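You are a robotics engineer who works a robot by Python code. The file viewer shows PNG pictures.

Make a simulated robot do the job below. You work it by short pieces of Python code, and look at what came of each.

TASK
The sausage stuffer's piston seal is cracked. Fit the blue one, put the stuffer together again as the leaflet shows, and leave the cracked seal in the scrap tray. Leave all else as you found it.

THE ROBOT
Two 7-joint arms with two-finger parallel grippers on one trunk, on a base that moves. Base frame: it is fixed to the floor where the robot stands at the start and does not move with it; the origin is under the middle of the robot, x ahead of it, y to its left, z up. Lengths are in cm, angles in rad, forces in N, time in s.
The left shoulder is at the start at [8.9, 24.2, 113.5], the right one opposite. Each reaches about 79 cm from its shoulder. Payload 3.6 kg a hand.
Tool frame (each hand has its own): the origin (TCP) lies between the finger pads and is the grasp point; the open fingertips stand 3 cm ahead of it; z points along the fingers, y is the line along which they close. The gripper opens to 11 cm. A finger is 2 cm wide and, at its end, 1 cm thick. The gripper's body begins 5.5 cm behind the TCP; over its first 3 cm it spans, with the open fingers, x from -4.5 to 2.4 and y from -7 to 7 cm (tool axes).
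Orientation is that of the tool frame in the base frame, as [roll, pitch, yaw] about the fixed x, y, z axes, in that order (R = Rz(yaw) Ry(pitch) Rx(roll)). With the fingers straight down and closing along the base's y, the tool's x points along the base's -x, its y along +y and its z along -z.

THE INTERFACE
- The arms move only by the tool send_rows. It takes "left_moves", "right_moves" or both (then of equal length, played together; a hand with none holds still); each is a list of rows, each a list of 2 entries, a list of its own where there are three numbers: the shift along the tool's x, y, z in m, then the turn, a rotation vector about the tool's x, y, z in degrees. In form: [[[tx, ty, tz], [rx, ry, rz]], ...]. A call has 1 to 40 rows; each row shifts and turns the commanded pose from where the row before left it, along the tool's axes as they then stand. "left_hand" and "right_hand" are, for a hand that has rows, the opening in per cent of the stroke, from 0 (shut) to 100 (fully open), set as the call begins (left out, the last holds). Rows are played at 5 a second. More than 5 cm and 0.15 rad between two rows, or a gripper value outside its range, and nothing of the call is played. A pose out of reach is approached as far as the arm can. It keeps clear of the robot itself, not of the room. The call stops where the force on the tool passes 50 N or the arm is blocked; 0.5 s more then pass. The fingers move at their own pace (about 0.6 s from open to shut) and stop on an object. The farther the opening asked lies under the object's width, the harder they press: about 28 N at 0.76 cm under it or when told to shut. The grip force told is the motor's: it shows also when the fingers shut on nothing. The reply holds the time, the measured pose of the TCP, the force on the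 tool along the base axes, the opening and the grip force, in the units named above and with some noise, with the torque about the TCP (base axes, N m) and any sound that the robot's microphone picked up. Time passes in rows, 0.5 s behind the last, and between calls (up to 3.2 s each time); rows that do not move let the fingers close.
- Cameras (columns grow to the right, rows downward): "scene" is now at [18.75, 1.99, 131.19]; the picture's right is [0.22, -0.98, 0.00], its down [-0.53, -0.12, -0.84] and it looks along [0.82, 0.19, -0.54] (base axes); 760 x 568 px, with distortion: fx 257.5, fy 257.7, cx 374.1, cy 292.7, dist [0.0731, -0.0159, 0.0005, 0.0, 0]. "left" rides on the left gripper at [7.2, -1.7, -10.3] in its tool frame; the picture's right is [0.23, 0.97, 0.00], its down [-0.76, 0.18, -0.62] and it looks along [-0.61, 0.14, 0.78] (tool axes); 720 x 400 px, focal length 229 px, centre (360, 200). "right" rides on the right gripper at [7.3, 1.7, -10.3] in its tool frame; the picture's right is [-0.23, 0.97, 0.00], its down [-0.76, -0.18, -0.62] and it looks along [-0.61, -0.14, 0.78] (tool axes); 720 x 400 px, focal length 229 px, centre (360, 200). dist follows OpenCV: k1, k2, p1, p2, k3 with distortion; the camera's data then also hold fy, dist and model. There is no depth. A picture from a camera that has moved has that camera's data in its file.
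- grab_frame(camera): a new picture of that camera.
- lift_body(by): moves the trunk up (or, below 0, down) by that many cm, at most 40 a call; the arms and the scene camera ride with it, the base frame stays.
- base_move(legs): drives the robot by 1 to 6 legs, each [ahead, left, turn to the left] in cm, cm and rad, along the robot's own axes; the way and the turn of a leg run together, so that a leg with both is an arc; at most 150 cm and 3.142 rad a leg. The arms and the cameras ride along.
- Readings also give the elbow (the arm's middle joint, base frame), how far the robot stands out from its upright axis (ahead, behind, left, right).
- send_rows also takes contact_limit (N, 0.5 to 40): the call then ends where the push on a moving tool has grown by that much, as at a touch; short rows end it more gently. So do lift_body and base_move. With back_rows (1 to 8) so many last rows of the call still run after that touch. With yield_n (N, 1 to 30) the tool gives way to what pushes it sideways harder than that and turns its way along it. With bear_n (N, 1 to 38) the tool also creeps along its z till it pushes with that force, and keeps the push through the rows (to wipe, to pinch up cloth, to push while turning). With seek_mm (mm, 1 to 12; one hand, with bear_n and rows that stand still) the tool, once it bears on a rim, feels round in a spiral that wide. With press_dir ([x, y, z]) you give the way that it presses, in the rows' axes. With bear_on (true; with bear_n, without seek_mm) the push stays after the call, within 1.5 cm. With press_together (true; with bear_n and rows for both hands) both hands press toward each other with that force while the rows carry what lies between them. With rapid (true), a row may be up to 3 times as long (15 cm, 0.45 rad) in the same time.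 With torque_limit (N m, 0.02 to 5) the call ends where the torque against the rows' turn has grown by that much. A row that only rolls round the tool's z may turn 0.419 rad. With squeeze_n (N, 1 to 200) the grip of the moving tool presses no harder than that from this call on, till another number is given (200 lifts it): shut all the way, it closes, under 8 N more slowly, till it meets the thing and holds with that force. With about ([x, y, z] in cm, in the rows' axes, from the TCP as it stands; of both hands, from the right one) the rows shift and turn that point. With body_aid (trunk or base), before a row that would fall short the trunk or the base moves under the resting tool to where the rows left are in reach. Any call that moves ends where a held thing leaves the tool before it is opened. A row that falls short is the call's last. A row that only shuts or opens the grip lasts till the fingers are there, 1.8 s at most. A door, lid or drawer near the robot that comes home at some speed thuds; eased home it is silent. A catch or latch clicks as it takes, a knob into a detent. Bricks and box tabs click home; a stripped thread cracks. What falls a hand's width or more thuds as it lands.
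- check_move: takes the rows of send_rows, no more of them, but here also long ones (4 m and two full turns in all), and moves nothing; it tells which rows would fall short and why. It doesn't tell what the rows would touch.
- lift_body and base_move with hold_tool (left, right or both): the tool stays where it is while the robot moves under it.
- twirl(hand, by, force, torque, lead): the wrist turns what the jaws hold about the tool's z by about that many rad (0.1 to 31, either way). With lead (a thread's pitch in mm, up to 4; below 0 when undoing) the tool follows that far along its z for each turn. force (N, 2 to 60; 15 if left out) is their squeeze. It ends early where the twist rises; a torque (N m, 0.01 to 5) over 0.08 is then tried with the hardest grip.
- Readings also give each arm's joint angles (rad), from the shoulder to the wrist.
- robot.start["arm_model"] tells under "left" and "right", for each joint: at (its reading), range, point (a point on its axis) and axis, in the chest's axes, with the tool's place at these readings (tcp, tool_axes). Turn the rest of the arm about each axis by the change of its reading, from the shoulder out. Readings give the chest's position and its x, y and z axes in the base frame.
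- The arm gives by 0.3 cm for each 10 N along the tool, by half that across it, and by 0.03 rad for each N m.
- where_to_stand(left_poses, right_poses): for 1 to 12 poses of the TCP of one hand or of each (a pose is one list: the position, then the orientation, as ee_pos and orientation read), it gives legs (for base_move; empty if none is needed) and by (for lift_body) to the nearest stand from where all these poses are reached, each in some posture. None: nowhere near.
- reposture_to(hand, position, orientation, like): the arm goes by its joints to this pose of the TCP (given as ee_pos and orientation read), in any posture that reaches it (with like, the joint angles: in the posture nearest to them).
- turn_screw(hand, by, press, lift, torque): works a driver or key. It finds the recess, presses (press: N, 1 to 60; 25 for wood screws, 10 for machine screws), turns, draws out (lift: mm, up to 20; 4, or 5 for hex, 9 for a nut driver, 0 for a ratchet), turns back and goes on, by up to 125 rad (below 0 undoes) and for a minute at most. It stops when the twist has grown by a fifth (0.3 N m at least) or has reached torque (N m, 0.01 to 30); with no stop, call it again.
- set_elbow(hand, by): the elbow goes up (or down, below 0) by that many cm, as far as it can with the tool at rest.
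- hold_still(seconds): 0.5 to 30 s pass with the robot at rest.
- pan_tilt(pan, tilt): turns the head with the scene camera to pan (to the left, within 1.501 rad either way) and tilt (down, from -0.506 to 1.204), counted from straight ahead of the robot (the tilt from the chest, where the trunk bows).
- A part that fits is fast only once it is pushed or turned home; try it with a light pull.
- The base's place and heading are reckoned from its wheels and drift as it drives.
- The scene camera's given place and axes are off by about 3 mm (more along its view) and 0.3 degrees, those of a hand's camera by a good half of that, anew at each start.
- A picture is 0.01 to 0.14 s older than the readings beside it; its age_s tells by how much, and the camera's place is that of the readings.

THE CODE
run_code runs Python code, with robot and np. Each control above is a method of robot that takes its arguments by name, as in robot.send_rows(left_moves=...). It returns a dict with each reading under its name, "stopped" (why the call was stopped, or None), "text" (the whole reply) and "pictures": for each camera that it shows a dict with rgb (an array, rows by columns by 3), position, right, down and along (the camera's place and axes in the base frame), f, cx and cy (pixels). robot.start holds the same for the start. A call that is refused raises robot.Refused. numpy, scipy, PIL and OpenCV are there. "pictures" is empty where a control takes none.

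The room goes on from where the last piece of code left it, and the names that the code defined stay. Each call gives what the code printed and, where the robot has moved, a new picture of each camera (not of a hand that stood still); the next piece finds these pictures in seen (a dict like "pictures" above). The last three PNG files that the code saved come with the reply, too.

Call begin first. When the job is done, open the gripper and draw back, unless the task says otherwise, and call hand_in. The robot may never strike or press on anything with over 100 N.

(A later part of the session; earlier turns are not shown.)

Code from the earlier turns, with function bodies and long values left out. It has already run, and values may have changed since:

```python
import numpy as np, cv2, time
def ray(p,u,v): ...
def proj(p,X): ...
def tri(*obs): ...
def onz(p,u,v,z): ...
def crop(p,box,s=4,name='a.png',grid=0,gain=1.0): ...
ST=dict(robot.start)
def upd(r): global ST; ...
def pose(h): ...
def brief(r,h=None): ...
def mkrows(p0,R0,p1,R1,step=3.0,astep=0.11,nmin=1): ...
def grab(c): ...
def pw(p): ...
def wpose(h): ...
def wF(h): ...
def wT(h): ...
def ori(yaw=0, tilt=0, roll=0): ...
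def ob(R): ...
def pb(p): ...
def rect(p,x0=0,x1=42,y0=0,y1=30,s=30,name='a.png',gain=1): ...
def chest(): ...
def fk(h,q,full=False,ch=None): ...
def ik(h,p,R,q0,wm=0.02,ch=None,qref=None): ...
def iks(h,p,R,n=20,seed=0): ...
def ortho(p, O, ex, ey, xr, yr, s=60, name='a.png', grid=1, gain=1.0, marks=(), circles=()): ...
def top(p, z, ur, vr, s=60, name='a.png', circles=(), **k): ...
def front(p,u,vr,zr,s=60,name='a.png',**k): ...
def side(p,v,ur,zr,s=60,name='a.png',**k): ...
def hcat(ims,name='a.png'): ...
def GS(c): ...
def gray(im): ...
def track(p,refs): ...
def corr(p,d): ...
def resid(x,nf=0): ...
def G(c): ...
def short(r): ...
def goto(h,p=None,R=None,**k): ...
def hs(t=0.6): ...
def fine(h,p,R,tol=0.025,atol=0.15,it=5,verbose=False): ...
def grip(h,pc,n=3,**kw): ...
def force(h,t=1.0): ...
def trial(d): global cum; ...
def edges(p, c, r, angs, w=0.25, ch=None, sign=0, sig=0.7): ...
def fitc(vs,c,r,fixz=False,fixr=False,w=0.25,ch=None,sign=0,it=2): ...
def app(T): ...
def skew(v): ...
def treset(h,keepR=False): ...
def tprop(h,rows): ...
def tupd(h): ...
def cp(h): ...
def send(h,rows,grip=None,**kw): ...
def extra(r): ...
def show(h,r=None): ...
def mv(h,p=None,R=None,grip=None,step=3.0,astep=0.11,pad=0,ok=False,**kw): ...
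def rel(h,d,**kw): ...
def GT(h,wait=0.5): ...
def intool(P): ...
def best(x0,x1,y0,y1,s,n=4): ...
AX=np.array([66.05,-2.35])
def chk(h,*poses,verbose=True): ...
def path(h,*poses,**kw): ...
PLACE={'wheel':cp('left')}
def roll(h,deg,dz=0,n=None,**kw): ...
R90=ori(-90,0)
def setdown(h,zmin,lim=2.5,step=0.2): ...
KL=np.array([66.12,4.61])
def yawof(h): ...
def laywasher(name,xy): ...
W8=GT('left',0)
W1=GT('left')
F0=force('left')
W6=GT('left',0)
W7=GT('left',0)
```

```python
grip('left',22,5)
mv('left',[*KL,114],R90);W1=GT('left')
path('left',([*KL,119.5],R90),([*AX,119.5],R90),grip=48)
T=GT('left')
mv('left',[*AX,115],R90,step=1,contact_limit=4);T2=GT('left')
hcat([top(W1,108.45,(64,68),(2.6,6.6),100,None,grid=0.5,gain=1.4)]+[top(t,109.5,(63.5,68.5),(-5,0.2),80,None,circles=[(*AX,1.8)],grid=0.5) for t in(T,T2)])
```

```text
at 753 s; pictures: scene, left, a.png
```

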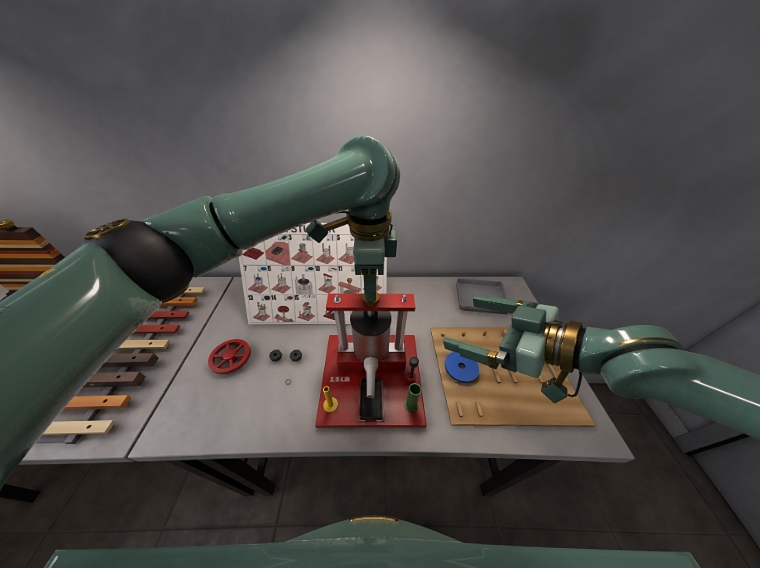

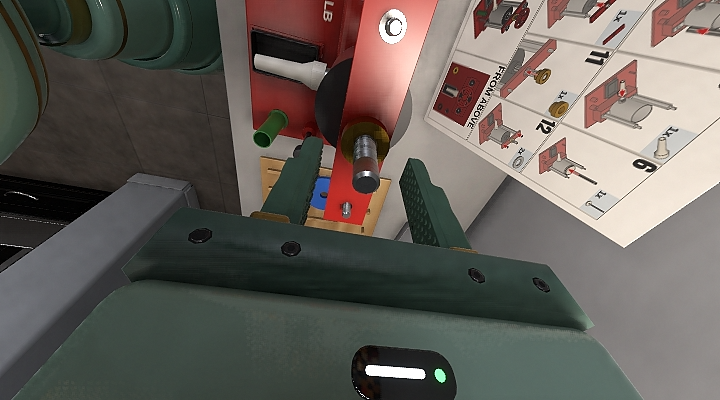

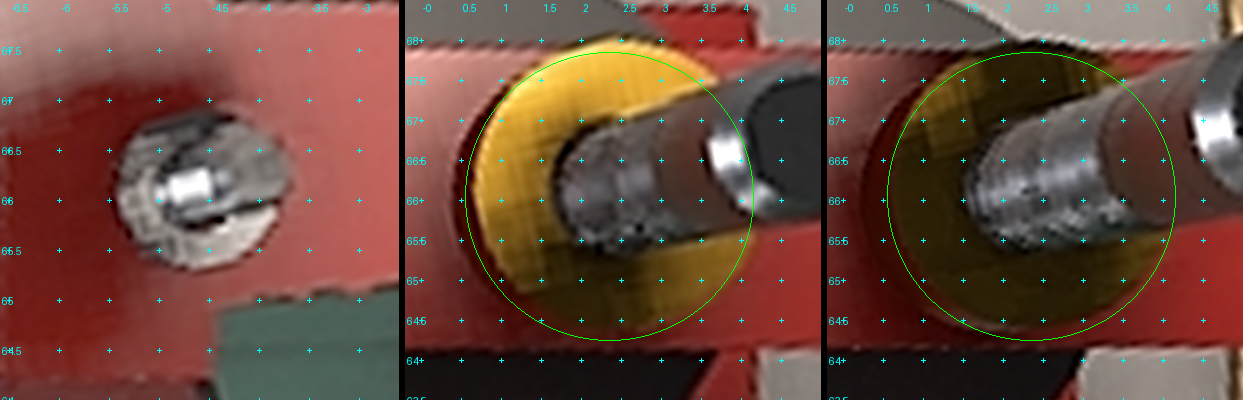

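```python
AX=np.array([66.15,-2.40])
mv('left',[*AX,111.65],R90,step=0.6,contact_limit=4)
F0=force('left');Q0=GT('right',0)
grip('left',0,8,squeeze_n=15);show('left');print(force('left')-F0)
BG0=GT('left',0);BGRASP=cp('left')
r=rel('left',[0,0,0.6],step=0.1,contact_limit=8,ok=True);show('left',r);print(force('left')-F0)
Q=GT('right',0)
hcat([ortho(q,[*AX,0],[0.85,-0.53,0],[0,0,1],(-6,7),(105,116),50,None,grid=1,gain=1.6) for q in(Q0,Q)])
```

```text
[left] t=758.0 stop=None cmd=[ 66.132  -2.448 111.651] read=[ 66.12   -2.514 111.66 ] z=[-0.002 -0.001 -1.   ] y=[ 1.    -0.002 -0.002] F=[0.9 0.1 2. ] T=[-0.01 -0.01 -0.01] w=3.55 g=14.0 q=[ 1.41  0.15 -1.31  1.38  2.08 -2.18  0.38]
[0.975 0.231 1.34 ]
[left] t=760.6 stop=None cmd=[ 66.146  -2.458 112.227] read=[ 66.214  -2.509 112.1  ] z=[-0.003 -0.001 -1.   ] y=[ 1.    -0.002 -0.003] F=[-0.4 -0.2 -0.8] T=[-0.03  0.01  0.  ] w=3.55 g=13.2 q=[ 1.43  0.15 -1.31  1.38  2.1  -2.18  0.38]
[-0.388  0.324 -0.81 ]
at 762 s; pictures: scene, left, a.png
```

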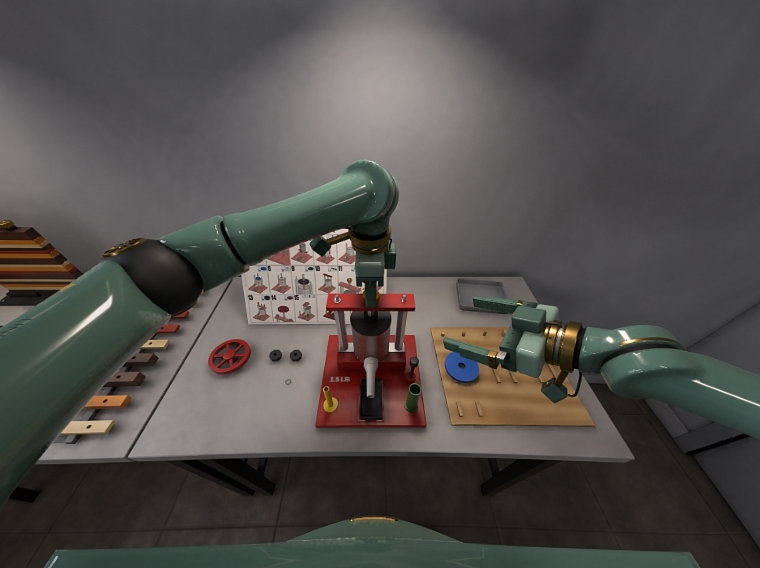

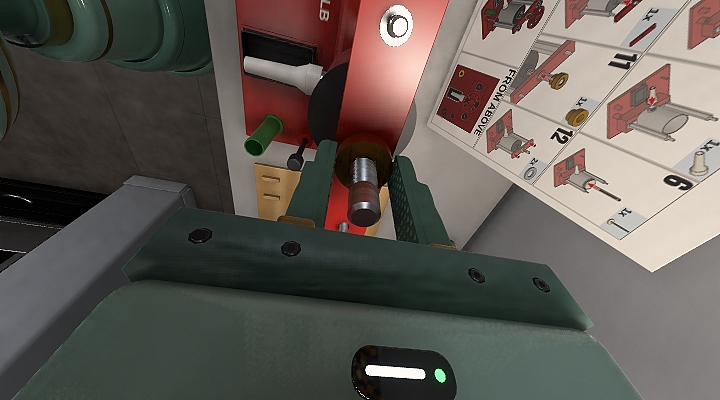

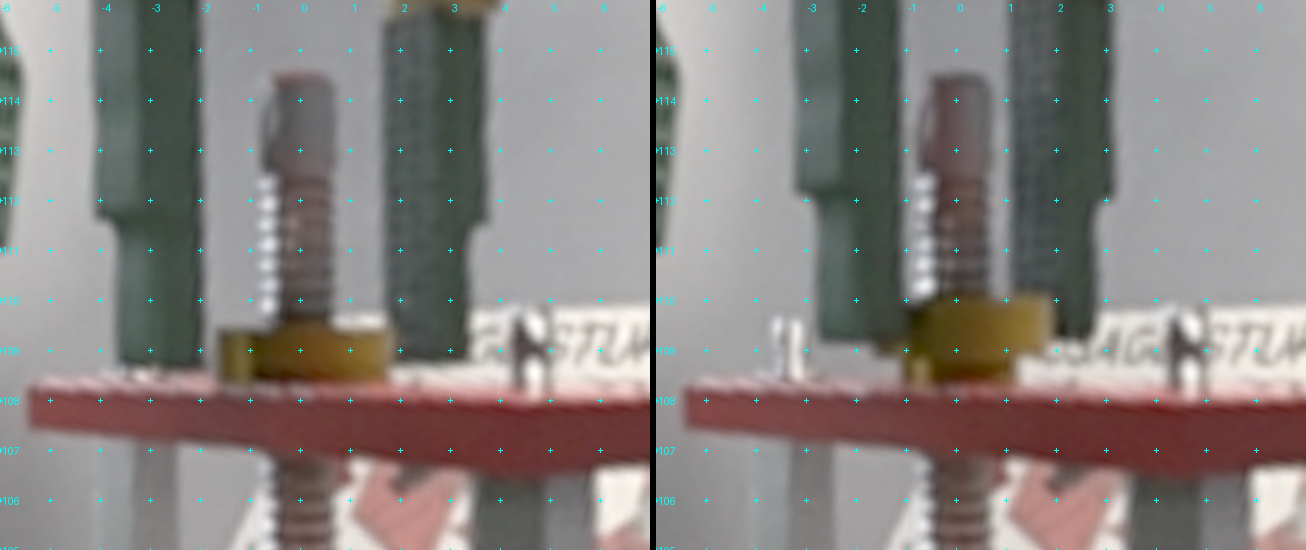

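```python
r=mv('left',[*AX,121],None,step=0.4,contact_limit=5);show('left');print(force('left')-F0)
BG1=GT('left',0)
path('left',([62,25,121],R90),([60,30,112],R90),([60,30,90],R90))
setdown('left',88.0);PLACE['bush']=cp('left')
grip('left',48,5);rel('left',[0,0,4],step=1)
path('left',([62,25,120],R90),([*AX,120],R90))
T=GT('left')
top(T,108.3,(62,70),(-13,8),60,'a.png')
```

```text
[left] t=766.5 stop=None cmd=[ 66.124  -2.413 121.   ] read=[ 66.031  -2.459 121.   ] z=[-0.002 -0.001 -1.   ] y=[ 1.    -0.002 -0.002] F=[-0.1 -0.5 -1.2] T=[-0.01 -0.06  0.02] w=3.55 g=13.7 q=[ 1.65  0.14 -1.34  1.34  2.36 -2.27  0.45]
[-0.319  0.16  -1.01 ]
[left] t=775.8 stop=stopped in row 10 (left hand): the force on the tool changed by as much as was asked; the commanded pose now lies on the row's line, as far along as the tool got cmd=[60.057 29.977 88.66 ] read=[60.057 29.977 88.66 ] z=[-0.002 -0.001 -1.   ] y=[ 1.    -0.002 -0.002] F=[-0.2 -1.1 -1.3] T=[ 0.02 -0.01 -0.02] w=3.55 g=13.2 q=[ 0.71  0.9  -1.06  1.59  1.5  -1.59 -0.49]
    stopped in row 10 (left hand) : the force on the tool changed by as much as was asked; the commanded pose now lies on the row's line, as far along as the tool got
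at 784 s; pictures: scene, left, a.png
```

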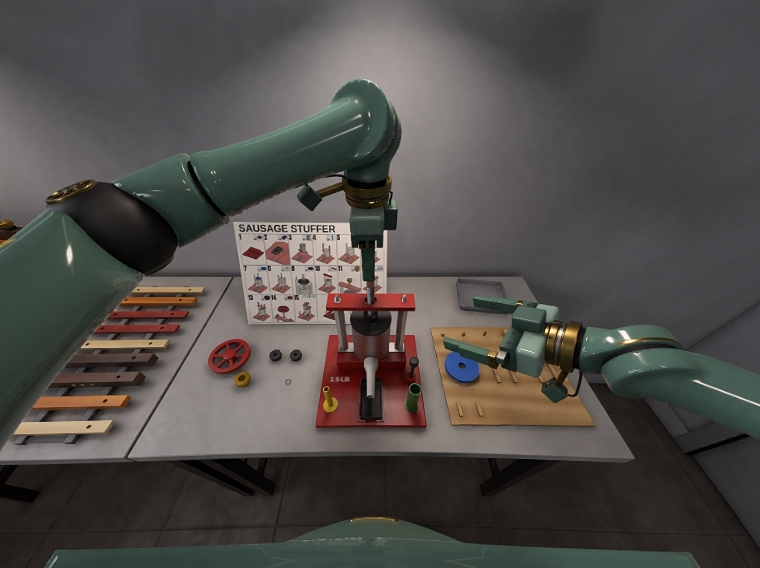

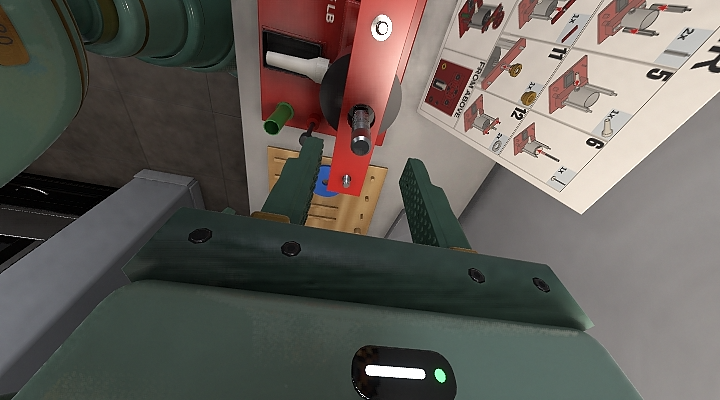

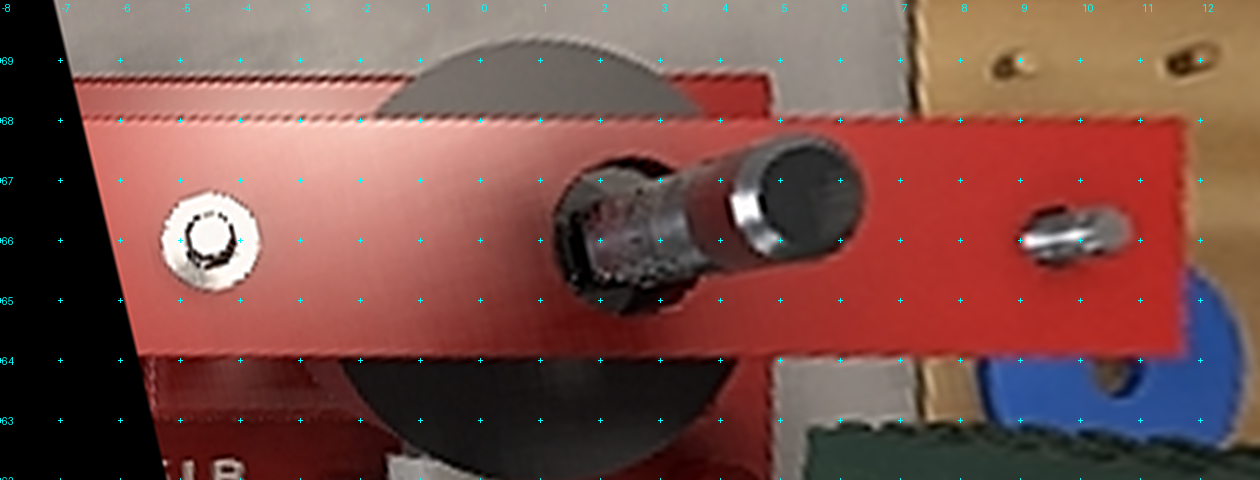

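```python
BX=np.array([66.1,-2.38])
mv('left',[*BX,114],R90,grip=52,step=1,contact_limit=4);mv('left',[*BX,110.3],R90,step=0.6,contact_limit=4)
F0=force('left');BAR0=GT('left',0)
grip('left',0,8,squeeze_n=200);show('left');print(force('left')-F0)
BAR1=GT('left',0);BARGRASP=cp('left')
for dz in(0.5,1.0,1.0,1.0):
    r=rel('left',[0,0,dz],step=0.1,contact_limit=12,ok=True);print(r['stopped'],force('left',0.6)-F0,wT('left'),ST['left_gripper_width'])
    if r['stopped']:break
Q=GT('right',0);BAR2=GT('left',0)
ortho(Q,[*AX,0],[0.85,-0.53,0],[0,0,1],(-7,9),(105,116),60,'a.png',grid=1,gain=1.6)
```

```text
[left] t=791.5 stop=None cmd=[ 66.111  -2.358 110.291] read=[ 66.141  -2.323 110.28 ] z=[-0.002 -0.004 -1.   ] y=[ 1.    -0.003 -0.002] F=[2.2 1.3 1.4] T=[-0.03  0.03 -0.02] w=3.97 g=28.5 q=[ 1.4   0.15 -1.33  1.38  2.05 -2.14  0.35]
[1.817 0.654 1.78 ]
None [-0.399  0.513 -5.57 ] [0.022 0.004 0.03 ] 3.97
None [ 0.049  0.37  -5.68 ] [-0.012 -0.007  0.03 ] 3.97
None [-1.614  0.276 -6.25 ] [-0.036  0.02   0.13 ] 3.97
None [-0.051 -0.11  -5.8  ] [-0.012 -0.007 -0.02 ] 3.97
at 804 s; pictures: scene, left, a.png
```

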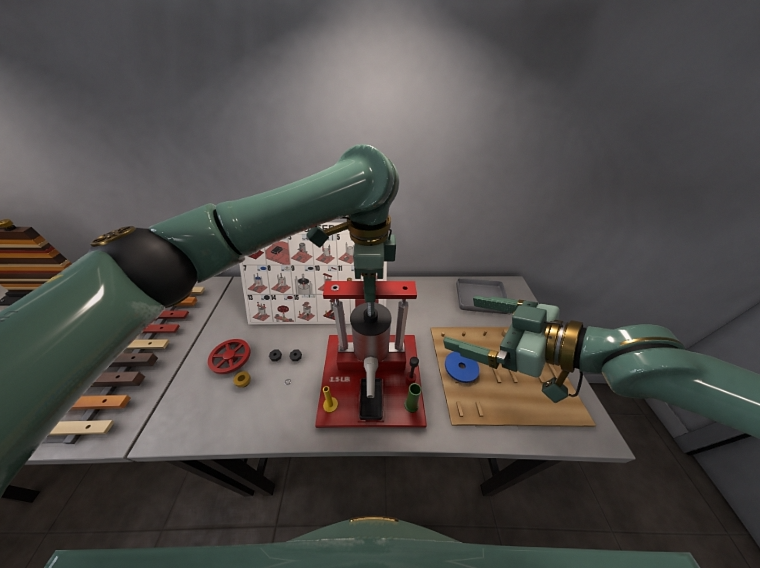

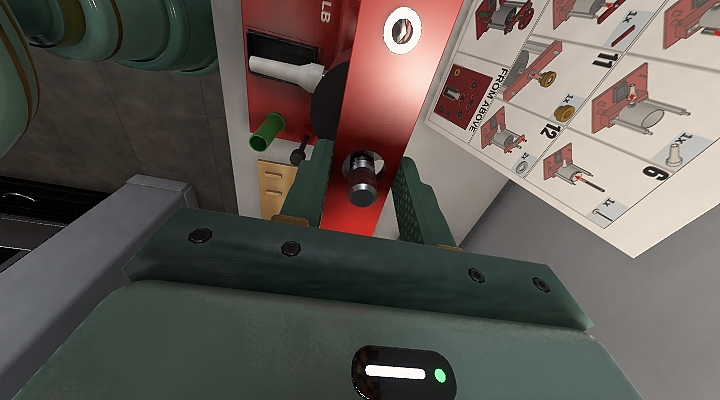

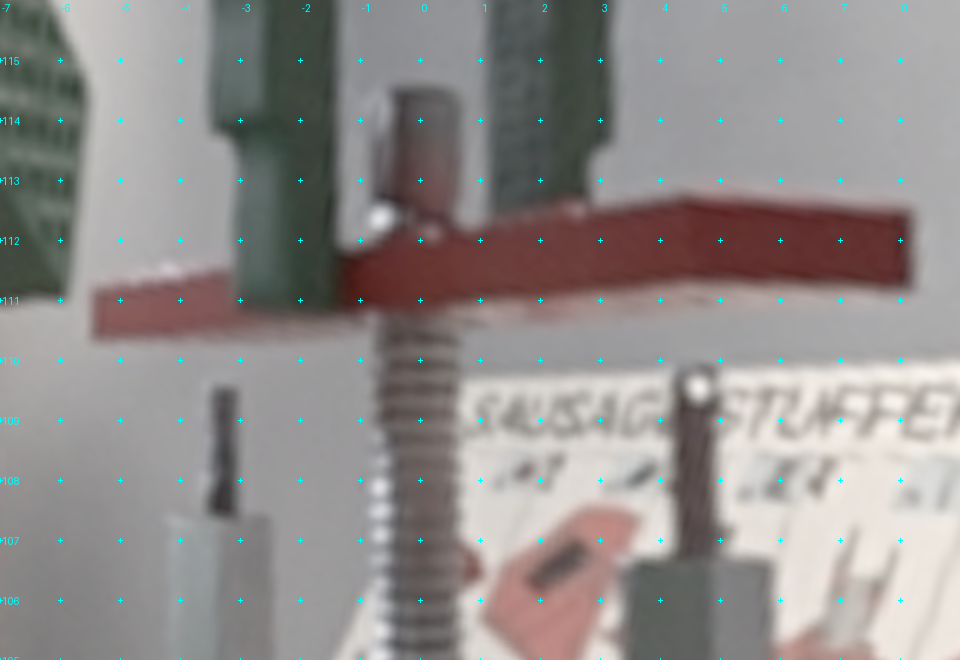

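```python
mv('left',[*BX,120.5],None,step=0.5,contact_limit=6)
path('left',([60,20,120.5],R90),([52,28,115],R90),([52,28,89],R90),step=1.2)
setdown('left',86.6,lim=7);PLACE['bar']=cp('left');print(force('left'))
BAR3=GT('left',0)
hcat([top(intool(b),2.0,(-9,10),(-3,3),40,None,gain=1.3) for b in(BAR1,BAR2,BAR3)])
```

```text
[left] t=822.1 stop=stopped in row 13 (left hand): the force on the tool changed by as much as was asked; the commanded pose now lies on the row's line, as far along as the tool got cmd=[52.067 28.171 87.14 ] read=[52.067 28.171 87.14 ] z=[-0.001 -0.002 -1.   ] y=[ 1.    -0.003 -0.001] F=[-0.2  0.4 -5.5] T=[-0.03  0.01  0.  ] w=3.97 g=28.0 q=[ 0.65  1.04 -1.23  1.87  1.37 -1.45 -0.3 ]
    stopped in row 13 (left hand) : the force on the tool changed by as much as was asked; the commanded pose now lies on the row's line, as far along as the tool got
[-0.327  0.131 -4.77 ]
at 823 s; pictures: scene, left, a.png
```

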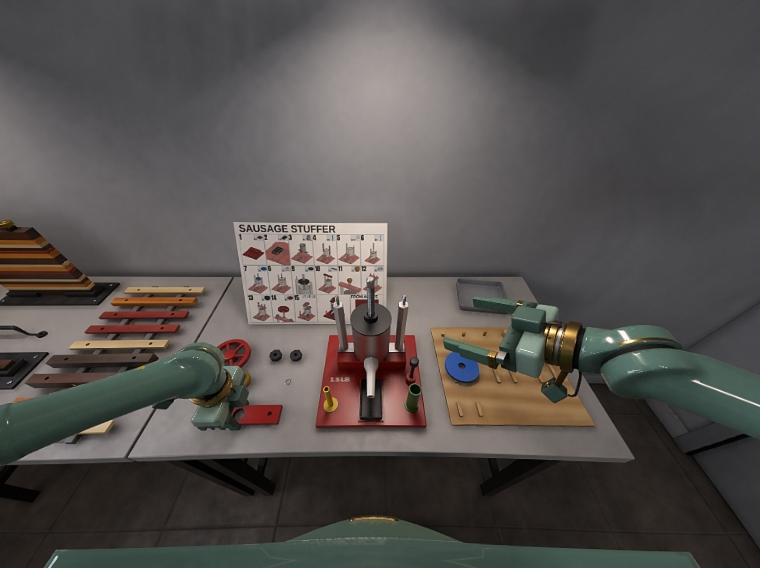

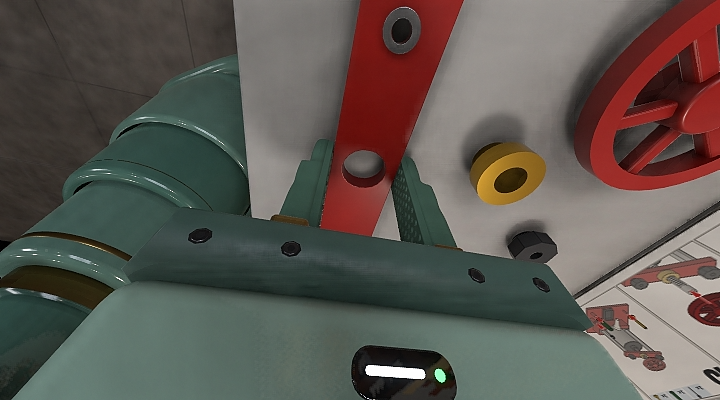

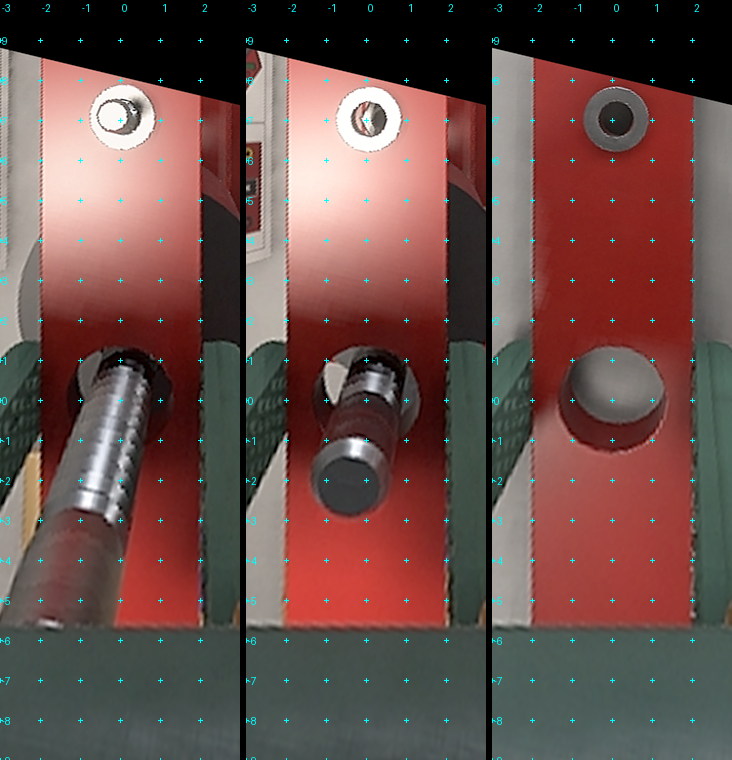

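```python
rel('left',[0,0,-0.15],step=0.1);print(force('left'))
PLACE['bar']=cp('left')
grip('left',52,5);rel('left',[0,0,3],step=1)
WB=np.array([51.97,35.1])
mv('left',[*WB,90],R90,grip=22);W1=GT('left')
c=fitc([(W1,np.r_[0:360:10])],[*WB,85.3],0.8,fixz=True,w=0.25,ch=(-1,1,0),sign=-1);print(c)
top(W1,85.3,(50,54),(33,37),120,'a.png',grid=0.5,circles=[(*c[0][:2],0.8)])
```

```text
[0.82  0.118 0.6  ]
(array([51.934, 35.05 , 85.3  ]), 0.828, 0.009, 36)
at 830 s; pictures: scene, left, a.png
```

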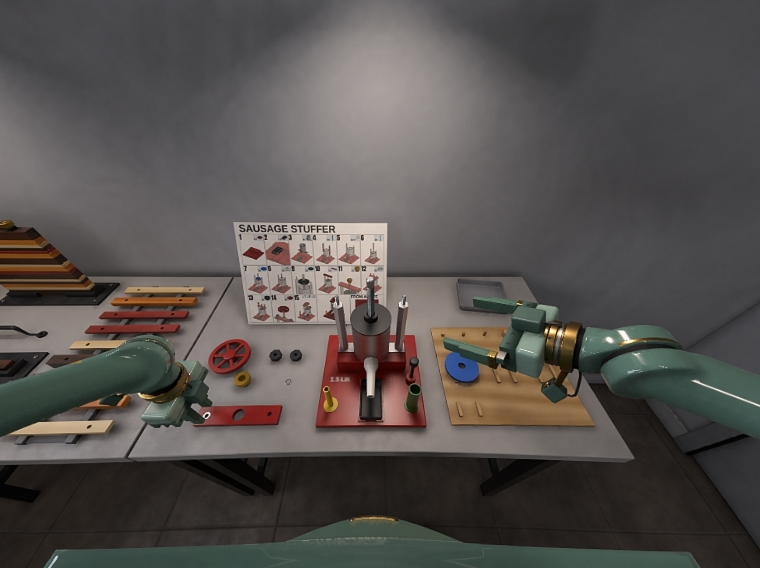

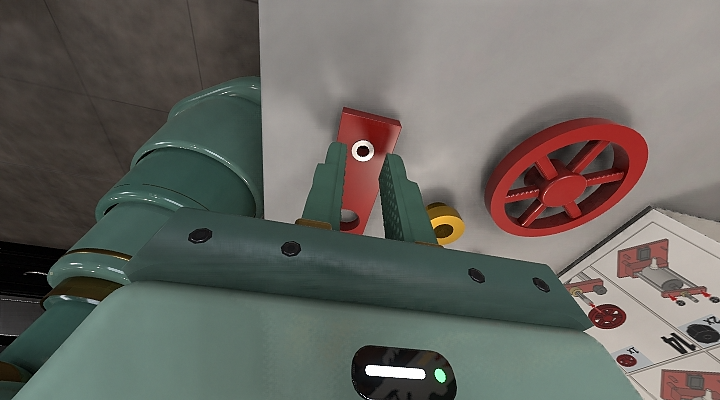

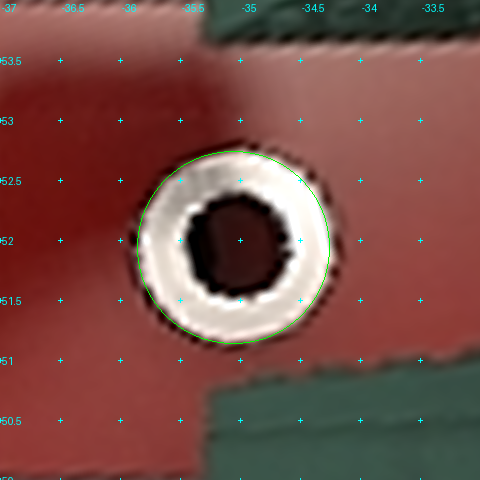

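```python
def pinchwasher(xy,zsurf):
    mv('left',[*xy,zsurf+3.7],R90,grip=22,step=0.6)
    F0=force('left',0.6);setdown('left',zsurf+2.5,lim=2.5,step=0.1);f=force('left',0.6)-F0
    if f[2]<2: rel('left',[0,0,-0.08]);f=force('left',0.6)-F0
    grip('left',0,8,squeeze_n=10);print('press',f,'w',ST['left_gripper_width'])
    rel('left',[0,0,0.6],step=0.15);print('w',ST['left_gripper_width'])
    assert 1.3<ST['left_gripper_width']<1.65
pinchwasher([51.95,35.05],85.2)
rel('left',[0,0,5],step=0.8)
path('left',([56,26,94],R90),([60,24,94],R90),([60,24,88],R90),step=1.2)
setdown('left',86.5,lim=2.0,step=0.1);PLACE['washL']=cp('left');A=GT('left')
grip('left',22,5);rel('left',[0,0,0.5],step=0.2);rel('left',[0,0,1.5]);B=GT('left')
hcat([top(intool(A),2.85,(-2,2),(-2,2),100,None,grid=0.5,gain=1.3),top(B,84.15,(58,62),(17,26),100,None,grid=0.5)])
mv('left',[58,22,112],R90)
```

```text
[left] t=833.0 stop=stopped in row 8 (left hand): the force on the tool changed by as much as was asked; the commanded pose now lies on the row's line, as far along as the tool got cmd=[51.936 34.966 88.18 ] read=[51.936 34.966 88.18 ] z=[-0.001 -0.001 -1.   ] y=[ 1.     0.005 -0.001] F=[-1.   1.2  1.6] T=[0.03 0.02 0.02] w=2.36 g=0.0 q=[ 0.62  1.19 -1.19  1.82  1.45 -1.33 -0.51]
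    stopped in row 8 (left hand) : the force on the tool changed by as much as was asked; the commanded pose now lies on the row's line, as far along as the tool got
press [ 0.916 -0.251  1.15 ] w 1.44
w 1.44
[left] t=847.5 stop=stopped in row 11 (left hand): the force on the tool changed by as much as was asked; the commanded pose now lies on the row's line, as far along as the tool got cmd=[60.215 24.149 87.01 ] read=[60.215 24.149 87.01 ] z=[-0.002  0.    -1.   ] y=[ 1.    -0.003 -0.002] F=[-0.9  0.8  1.4] T=[-0.02  0.01 -0.03] w=1.45 g=8.7 q=[ 0.78  0.79 -1.2   1.58  1.45 -1.57 -0.35]
    stopped in row 11 (left hand) : the force on the tool changed by as much as was asked; the commanded pose now lies on the row's line, as far along as the tool got
at 854 s; pictures: scene, left, a.png
```

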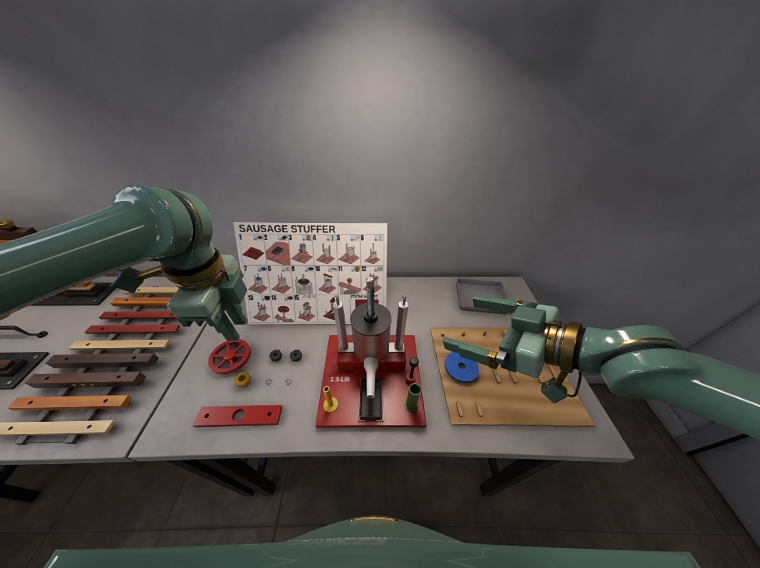

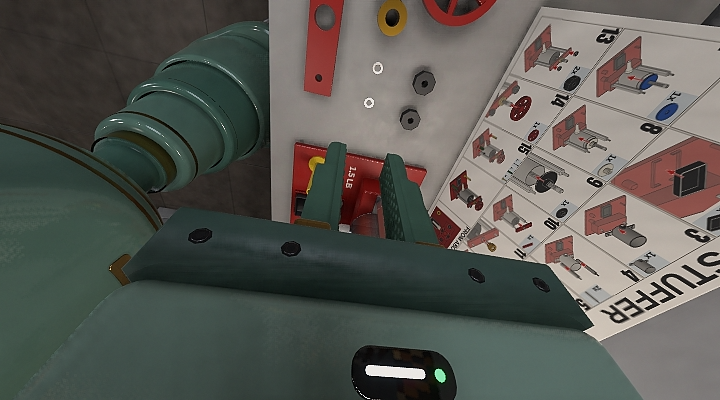

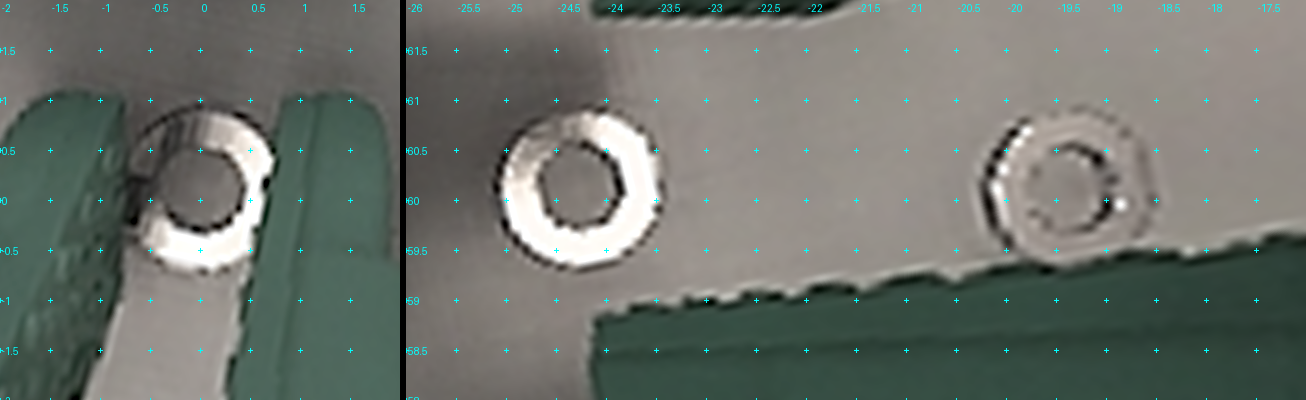

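```python
R45=ori(0,45)
def tcp_corner(c,R):  # TCP for which the fingers' lowest tip corner line is at c
    return np.array(c,float)-R[:,0]-3*R[:,2]
path('left',([56,10,116],ori(-45,25)),([56,-2.4,112],R45),([58.5,-2.4,106],R45),grip=45)
H1=GT('left');Q=GT('right')
hcat([front(H1,66.1,(-11,6),(97,116),40,None,gain=1.5),ortho(Q,[*AX,0],[0.85,-0.53,0],[0,0,1],(-7,9),(97,116),40,None,grid=1,gain=1.6)])
show('left')
```

```text
[left] t=860.1 stop=None cmd=[ 58.488  -2.44  106.039] read=[ 58.429  -2.546 106.13 ] z=[ 0.709 -0.    -0.705] y=[0.001 1.    0.   ] F=[ 0.3 -0.4 -0.1] T=[ 0.01  0.02 -0.02] w=4.95 g=0.1 q=[ 1.28  0.25 -1.72  2.09  1.18 -2.2   2.58]
at 860 s; pictures: scene, left, a.png
```

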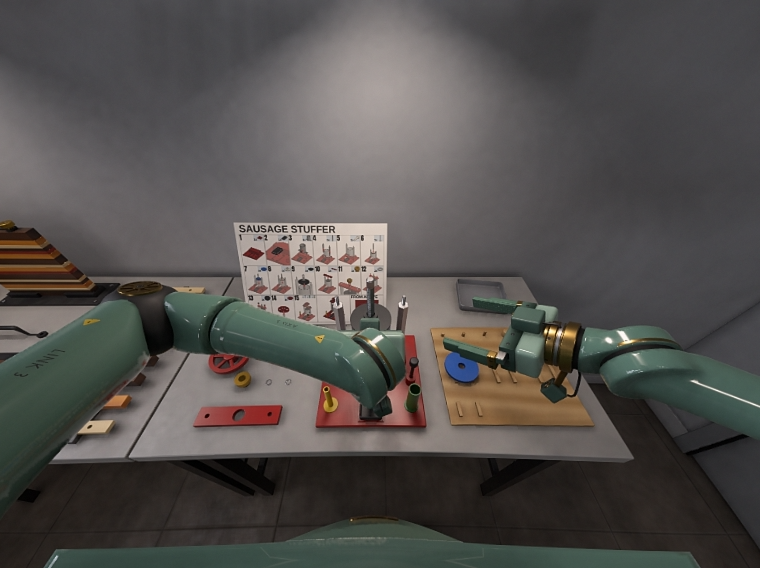

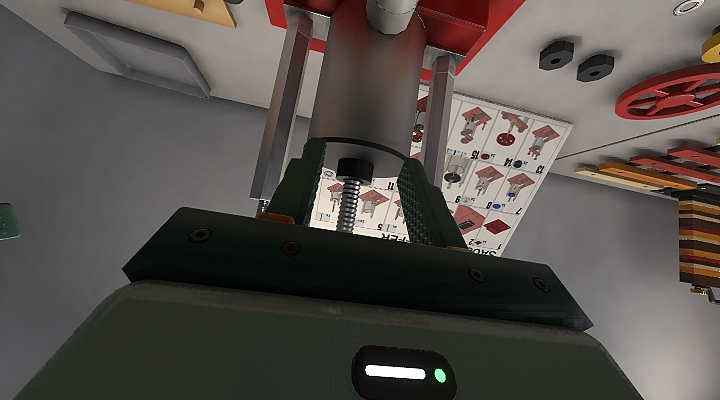

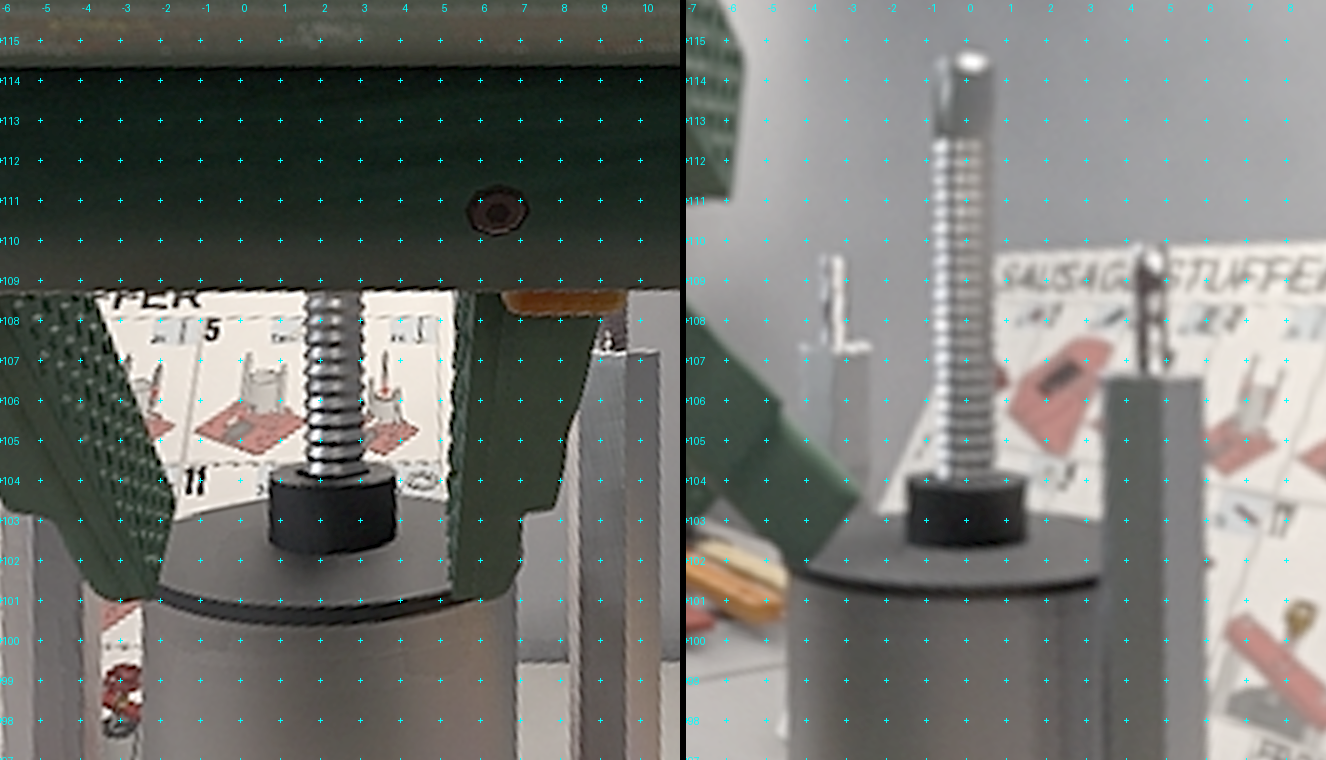

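```python
pg=tcp_corner([66.1,-2.33,102.75],R45)
mv('left',pg+[0,0,0.5],R45,step=0.8,contact_limit=4);mv('left',pg,R45,step=0.2,contact_limit=3)
F0=force('left');LID0=GT('left',0)
grip('left',0,8,squeeze_n=15);show('left');print(force('left')-F0)
LIDGRASP=cp('left');LID1=GT('left',0)
for dz in(0.6,1.5):
    r=rel('left',[0,0,dz],step=0.15,contact_limit=8,ok=True);print(r['stopped'],force('left',0.6)-F0,wT('left'),ST['left_gripper_width']);extra(r)
    if r['stopped']:break
Q=GT('right',0);LID2=GT('left',0)
hcat([front(LID2,66.1,(-9,4),(98,110),45,None,gain=1.5),ortho(Q,[*AX,0],[0.85,-0.53,0],[0,0,1],(-7,9),(97,116),40,None,grid=1,gain=1.6)])
```

```text
[left] t=867.6 stop=None cmd=[ 64.645  -2.328 105.586] read=[ 64.581  -2.301 105.6  ] z=[ 0.707 -0.002 -0.707] y=[0.003 1.    0.   ] F=[-0.1  0.1 -0.6] T=[-0.01  0.01  0.  ] w=3.14 g=13.8 q=[ 1.3   0.27 -1.68  1.9   1.06 -1.93  2.31]
[0.138 0.087 0.15 ]
None [ 0.226 -0.197 -0.61 ] [ 0.014 -0.025  0.   ] 3.14
None [ 0.293 -0.142 -0.56 ] [ 0.002 -0.032 -0.01 ] 3.14
at 874 s; pictures: scene, left, a.png
```

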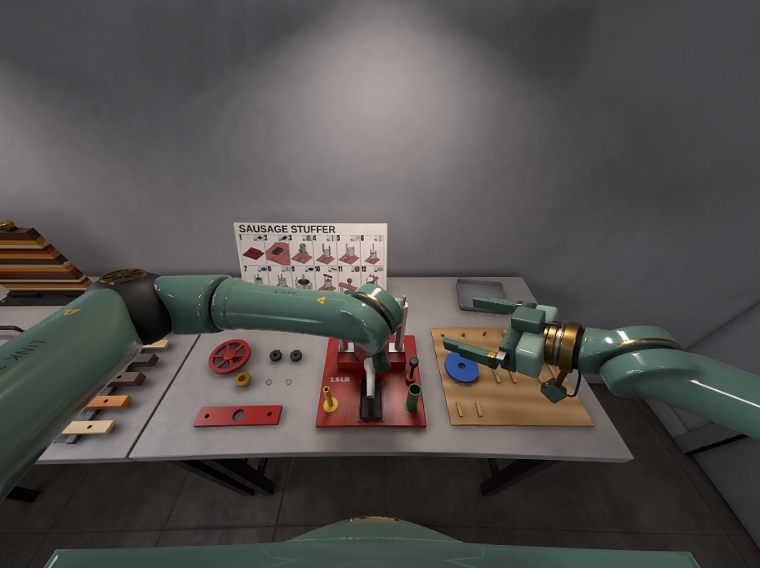

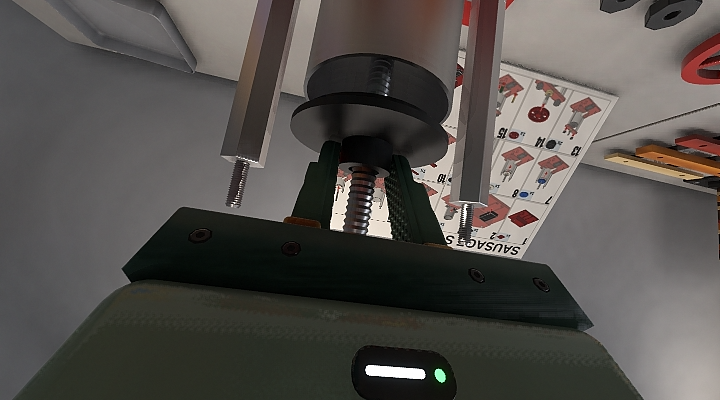

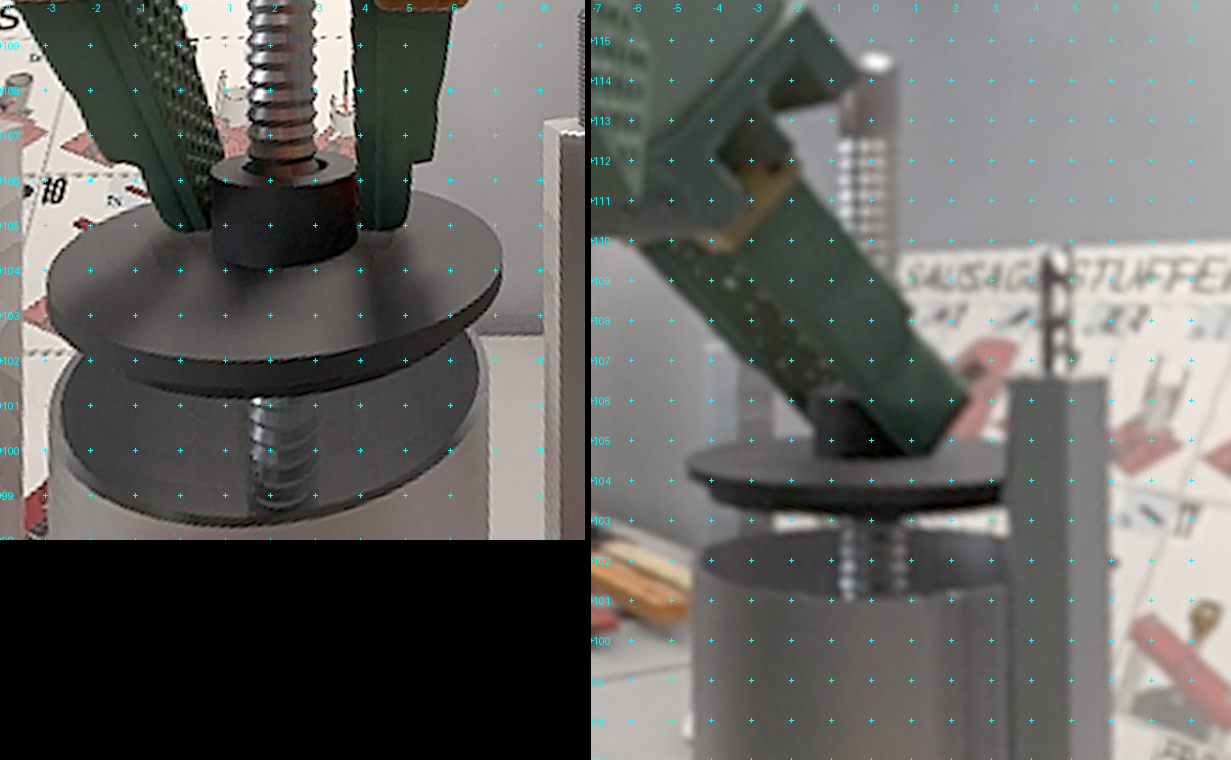

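```python
p=cp('left')[0]
mv('left',[p[0],p[1],120.3],None,step=0.5,contact_limit=5)
LID3=GT('left')
pl=tcp_corner([57.8,41.4,85.05],R45)
path('left',([64.6,16,120.3],R45),([63,28,110],R45),(pl+[0,0,10],R45),(pl+[0,0,2.5],R45),step=2)
T=GT('left')
hcat([top(T,85,(45,72),(30,50),30,None,circles=[(57.8,41.4,4.9)])])
```

```text
at 889 s; pictures: scene, left, a.png
```

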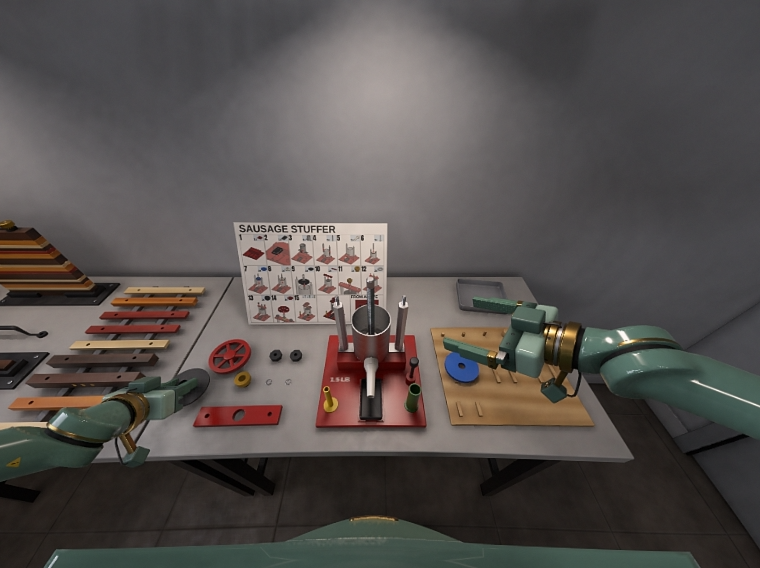

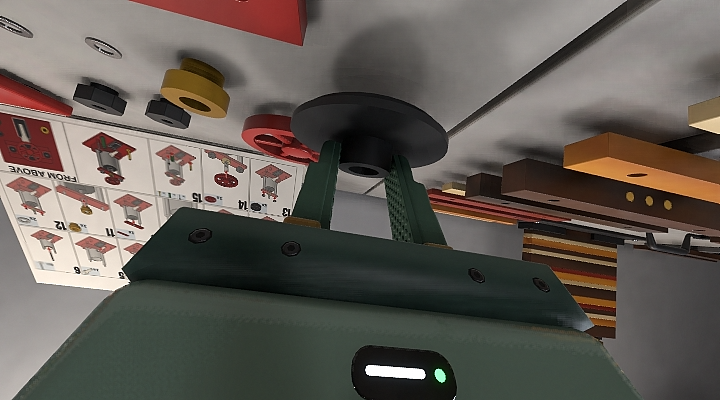

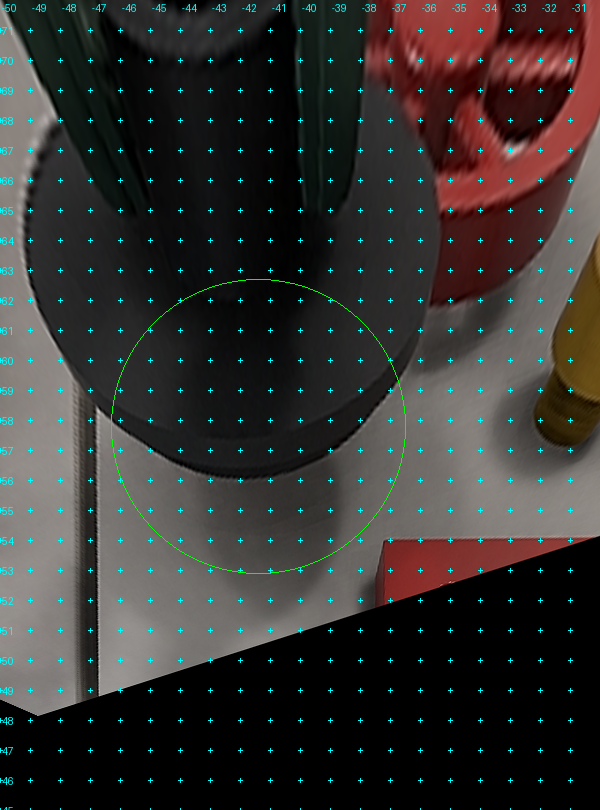

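```python
setdown('left',87.2,lim=2.5);PLACE['lid']=cp('left');print(force('left'))
grip('left',45,5);rel('left',[-1,0,5],step=1)
path('left',([60,34,108],ori(-20,30)),([64,16,122],ori(-70,0)),([66.1,-5,122],R90))
C1=GT('left')
path('left',([69,-2.4,122],ori(0,0)));C2=GT('left')
hcat([top(c,102.2,(59,73),(-10.5,5.5),42,None,gain=1.6) for c in(C1,C2)])
```

```text
[left] t=892.8 stop=stopped in row 17 (left hand): the force on the tool changed by as much as was asked; the commanded pose now lies on the row's line, as far along as the tool got cmd=[56.297 41.435 87.86 ] read=[56.297 41.435 87.86 ] z=[ 0.708  0.    -0.707] y=[-0.  1.  0.] F=[ 0.1  0.1 -1.2] T=[ 0.03 -0.03  0.04] w=3.14 g=13.6 q=[ 0.7   1.35 -1.63  1.78 -0.3  -0.55  2.12]
    stopped in row 17 (left hand) : the force on the tool changed by as much as was asked; the commanded pose now lies on the row's line, as far along as the tool got
[ 0.005  0.019 -0.45 ]
at 909 s; pictures: scene, left, a.png
```

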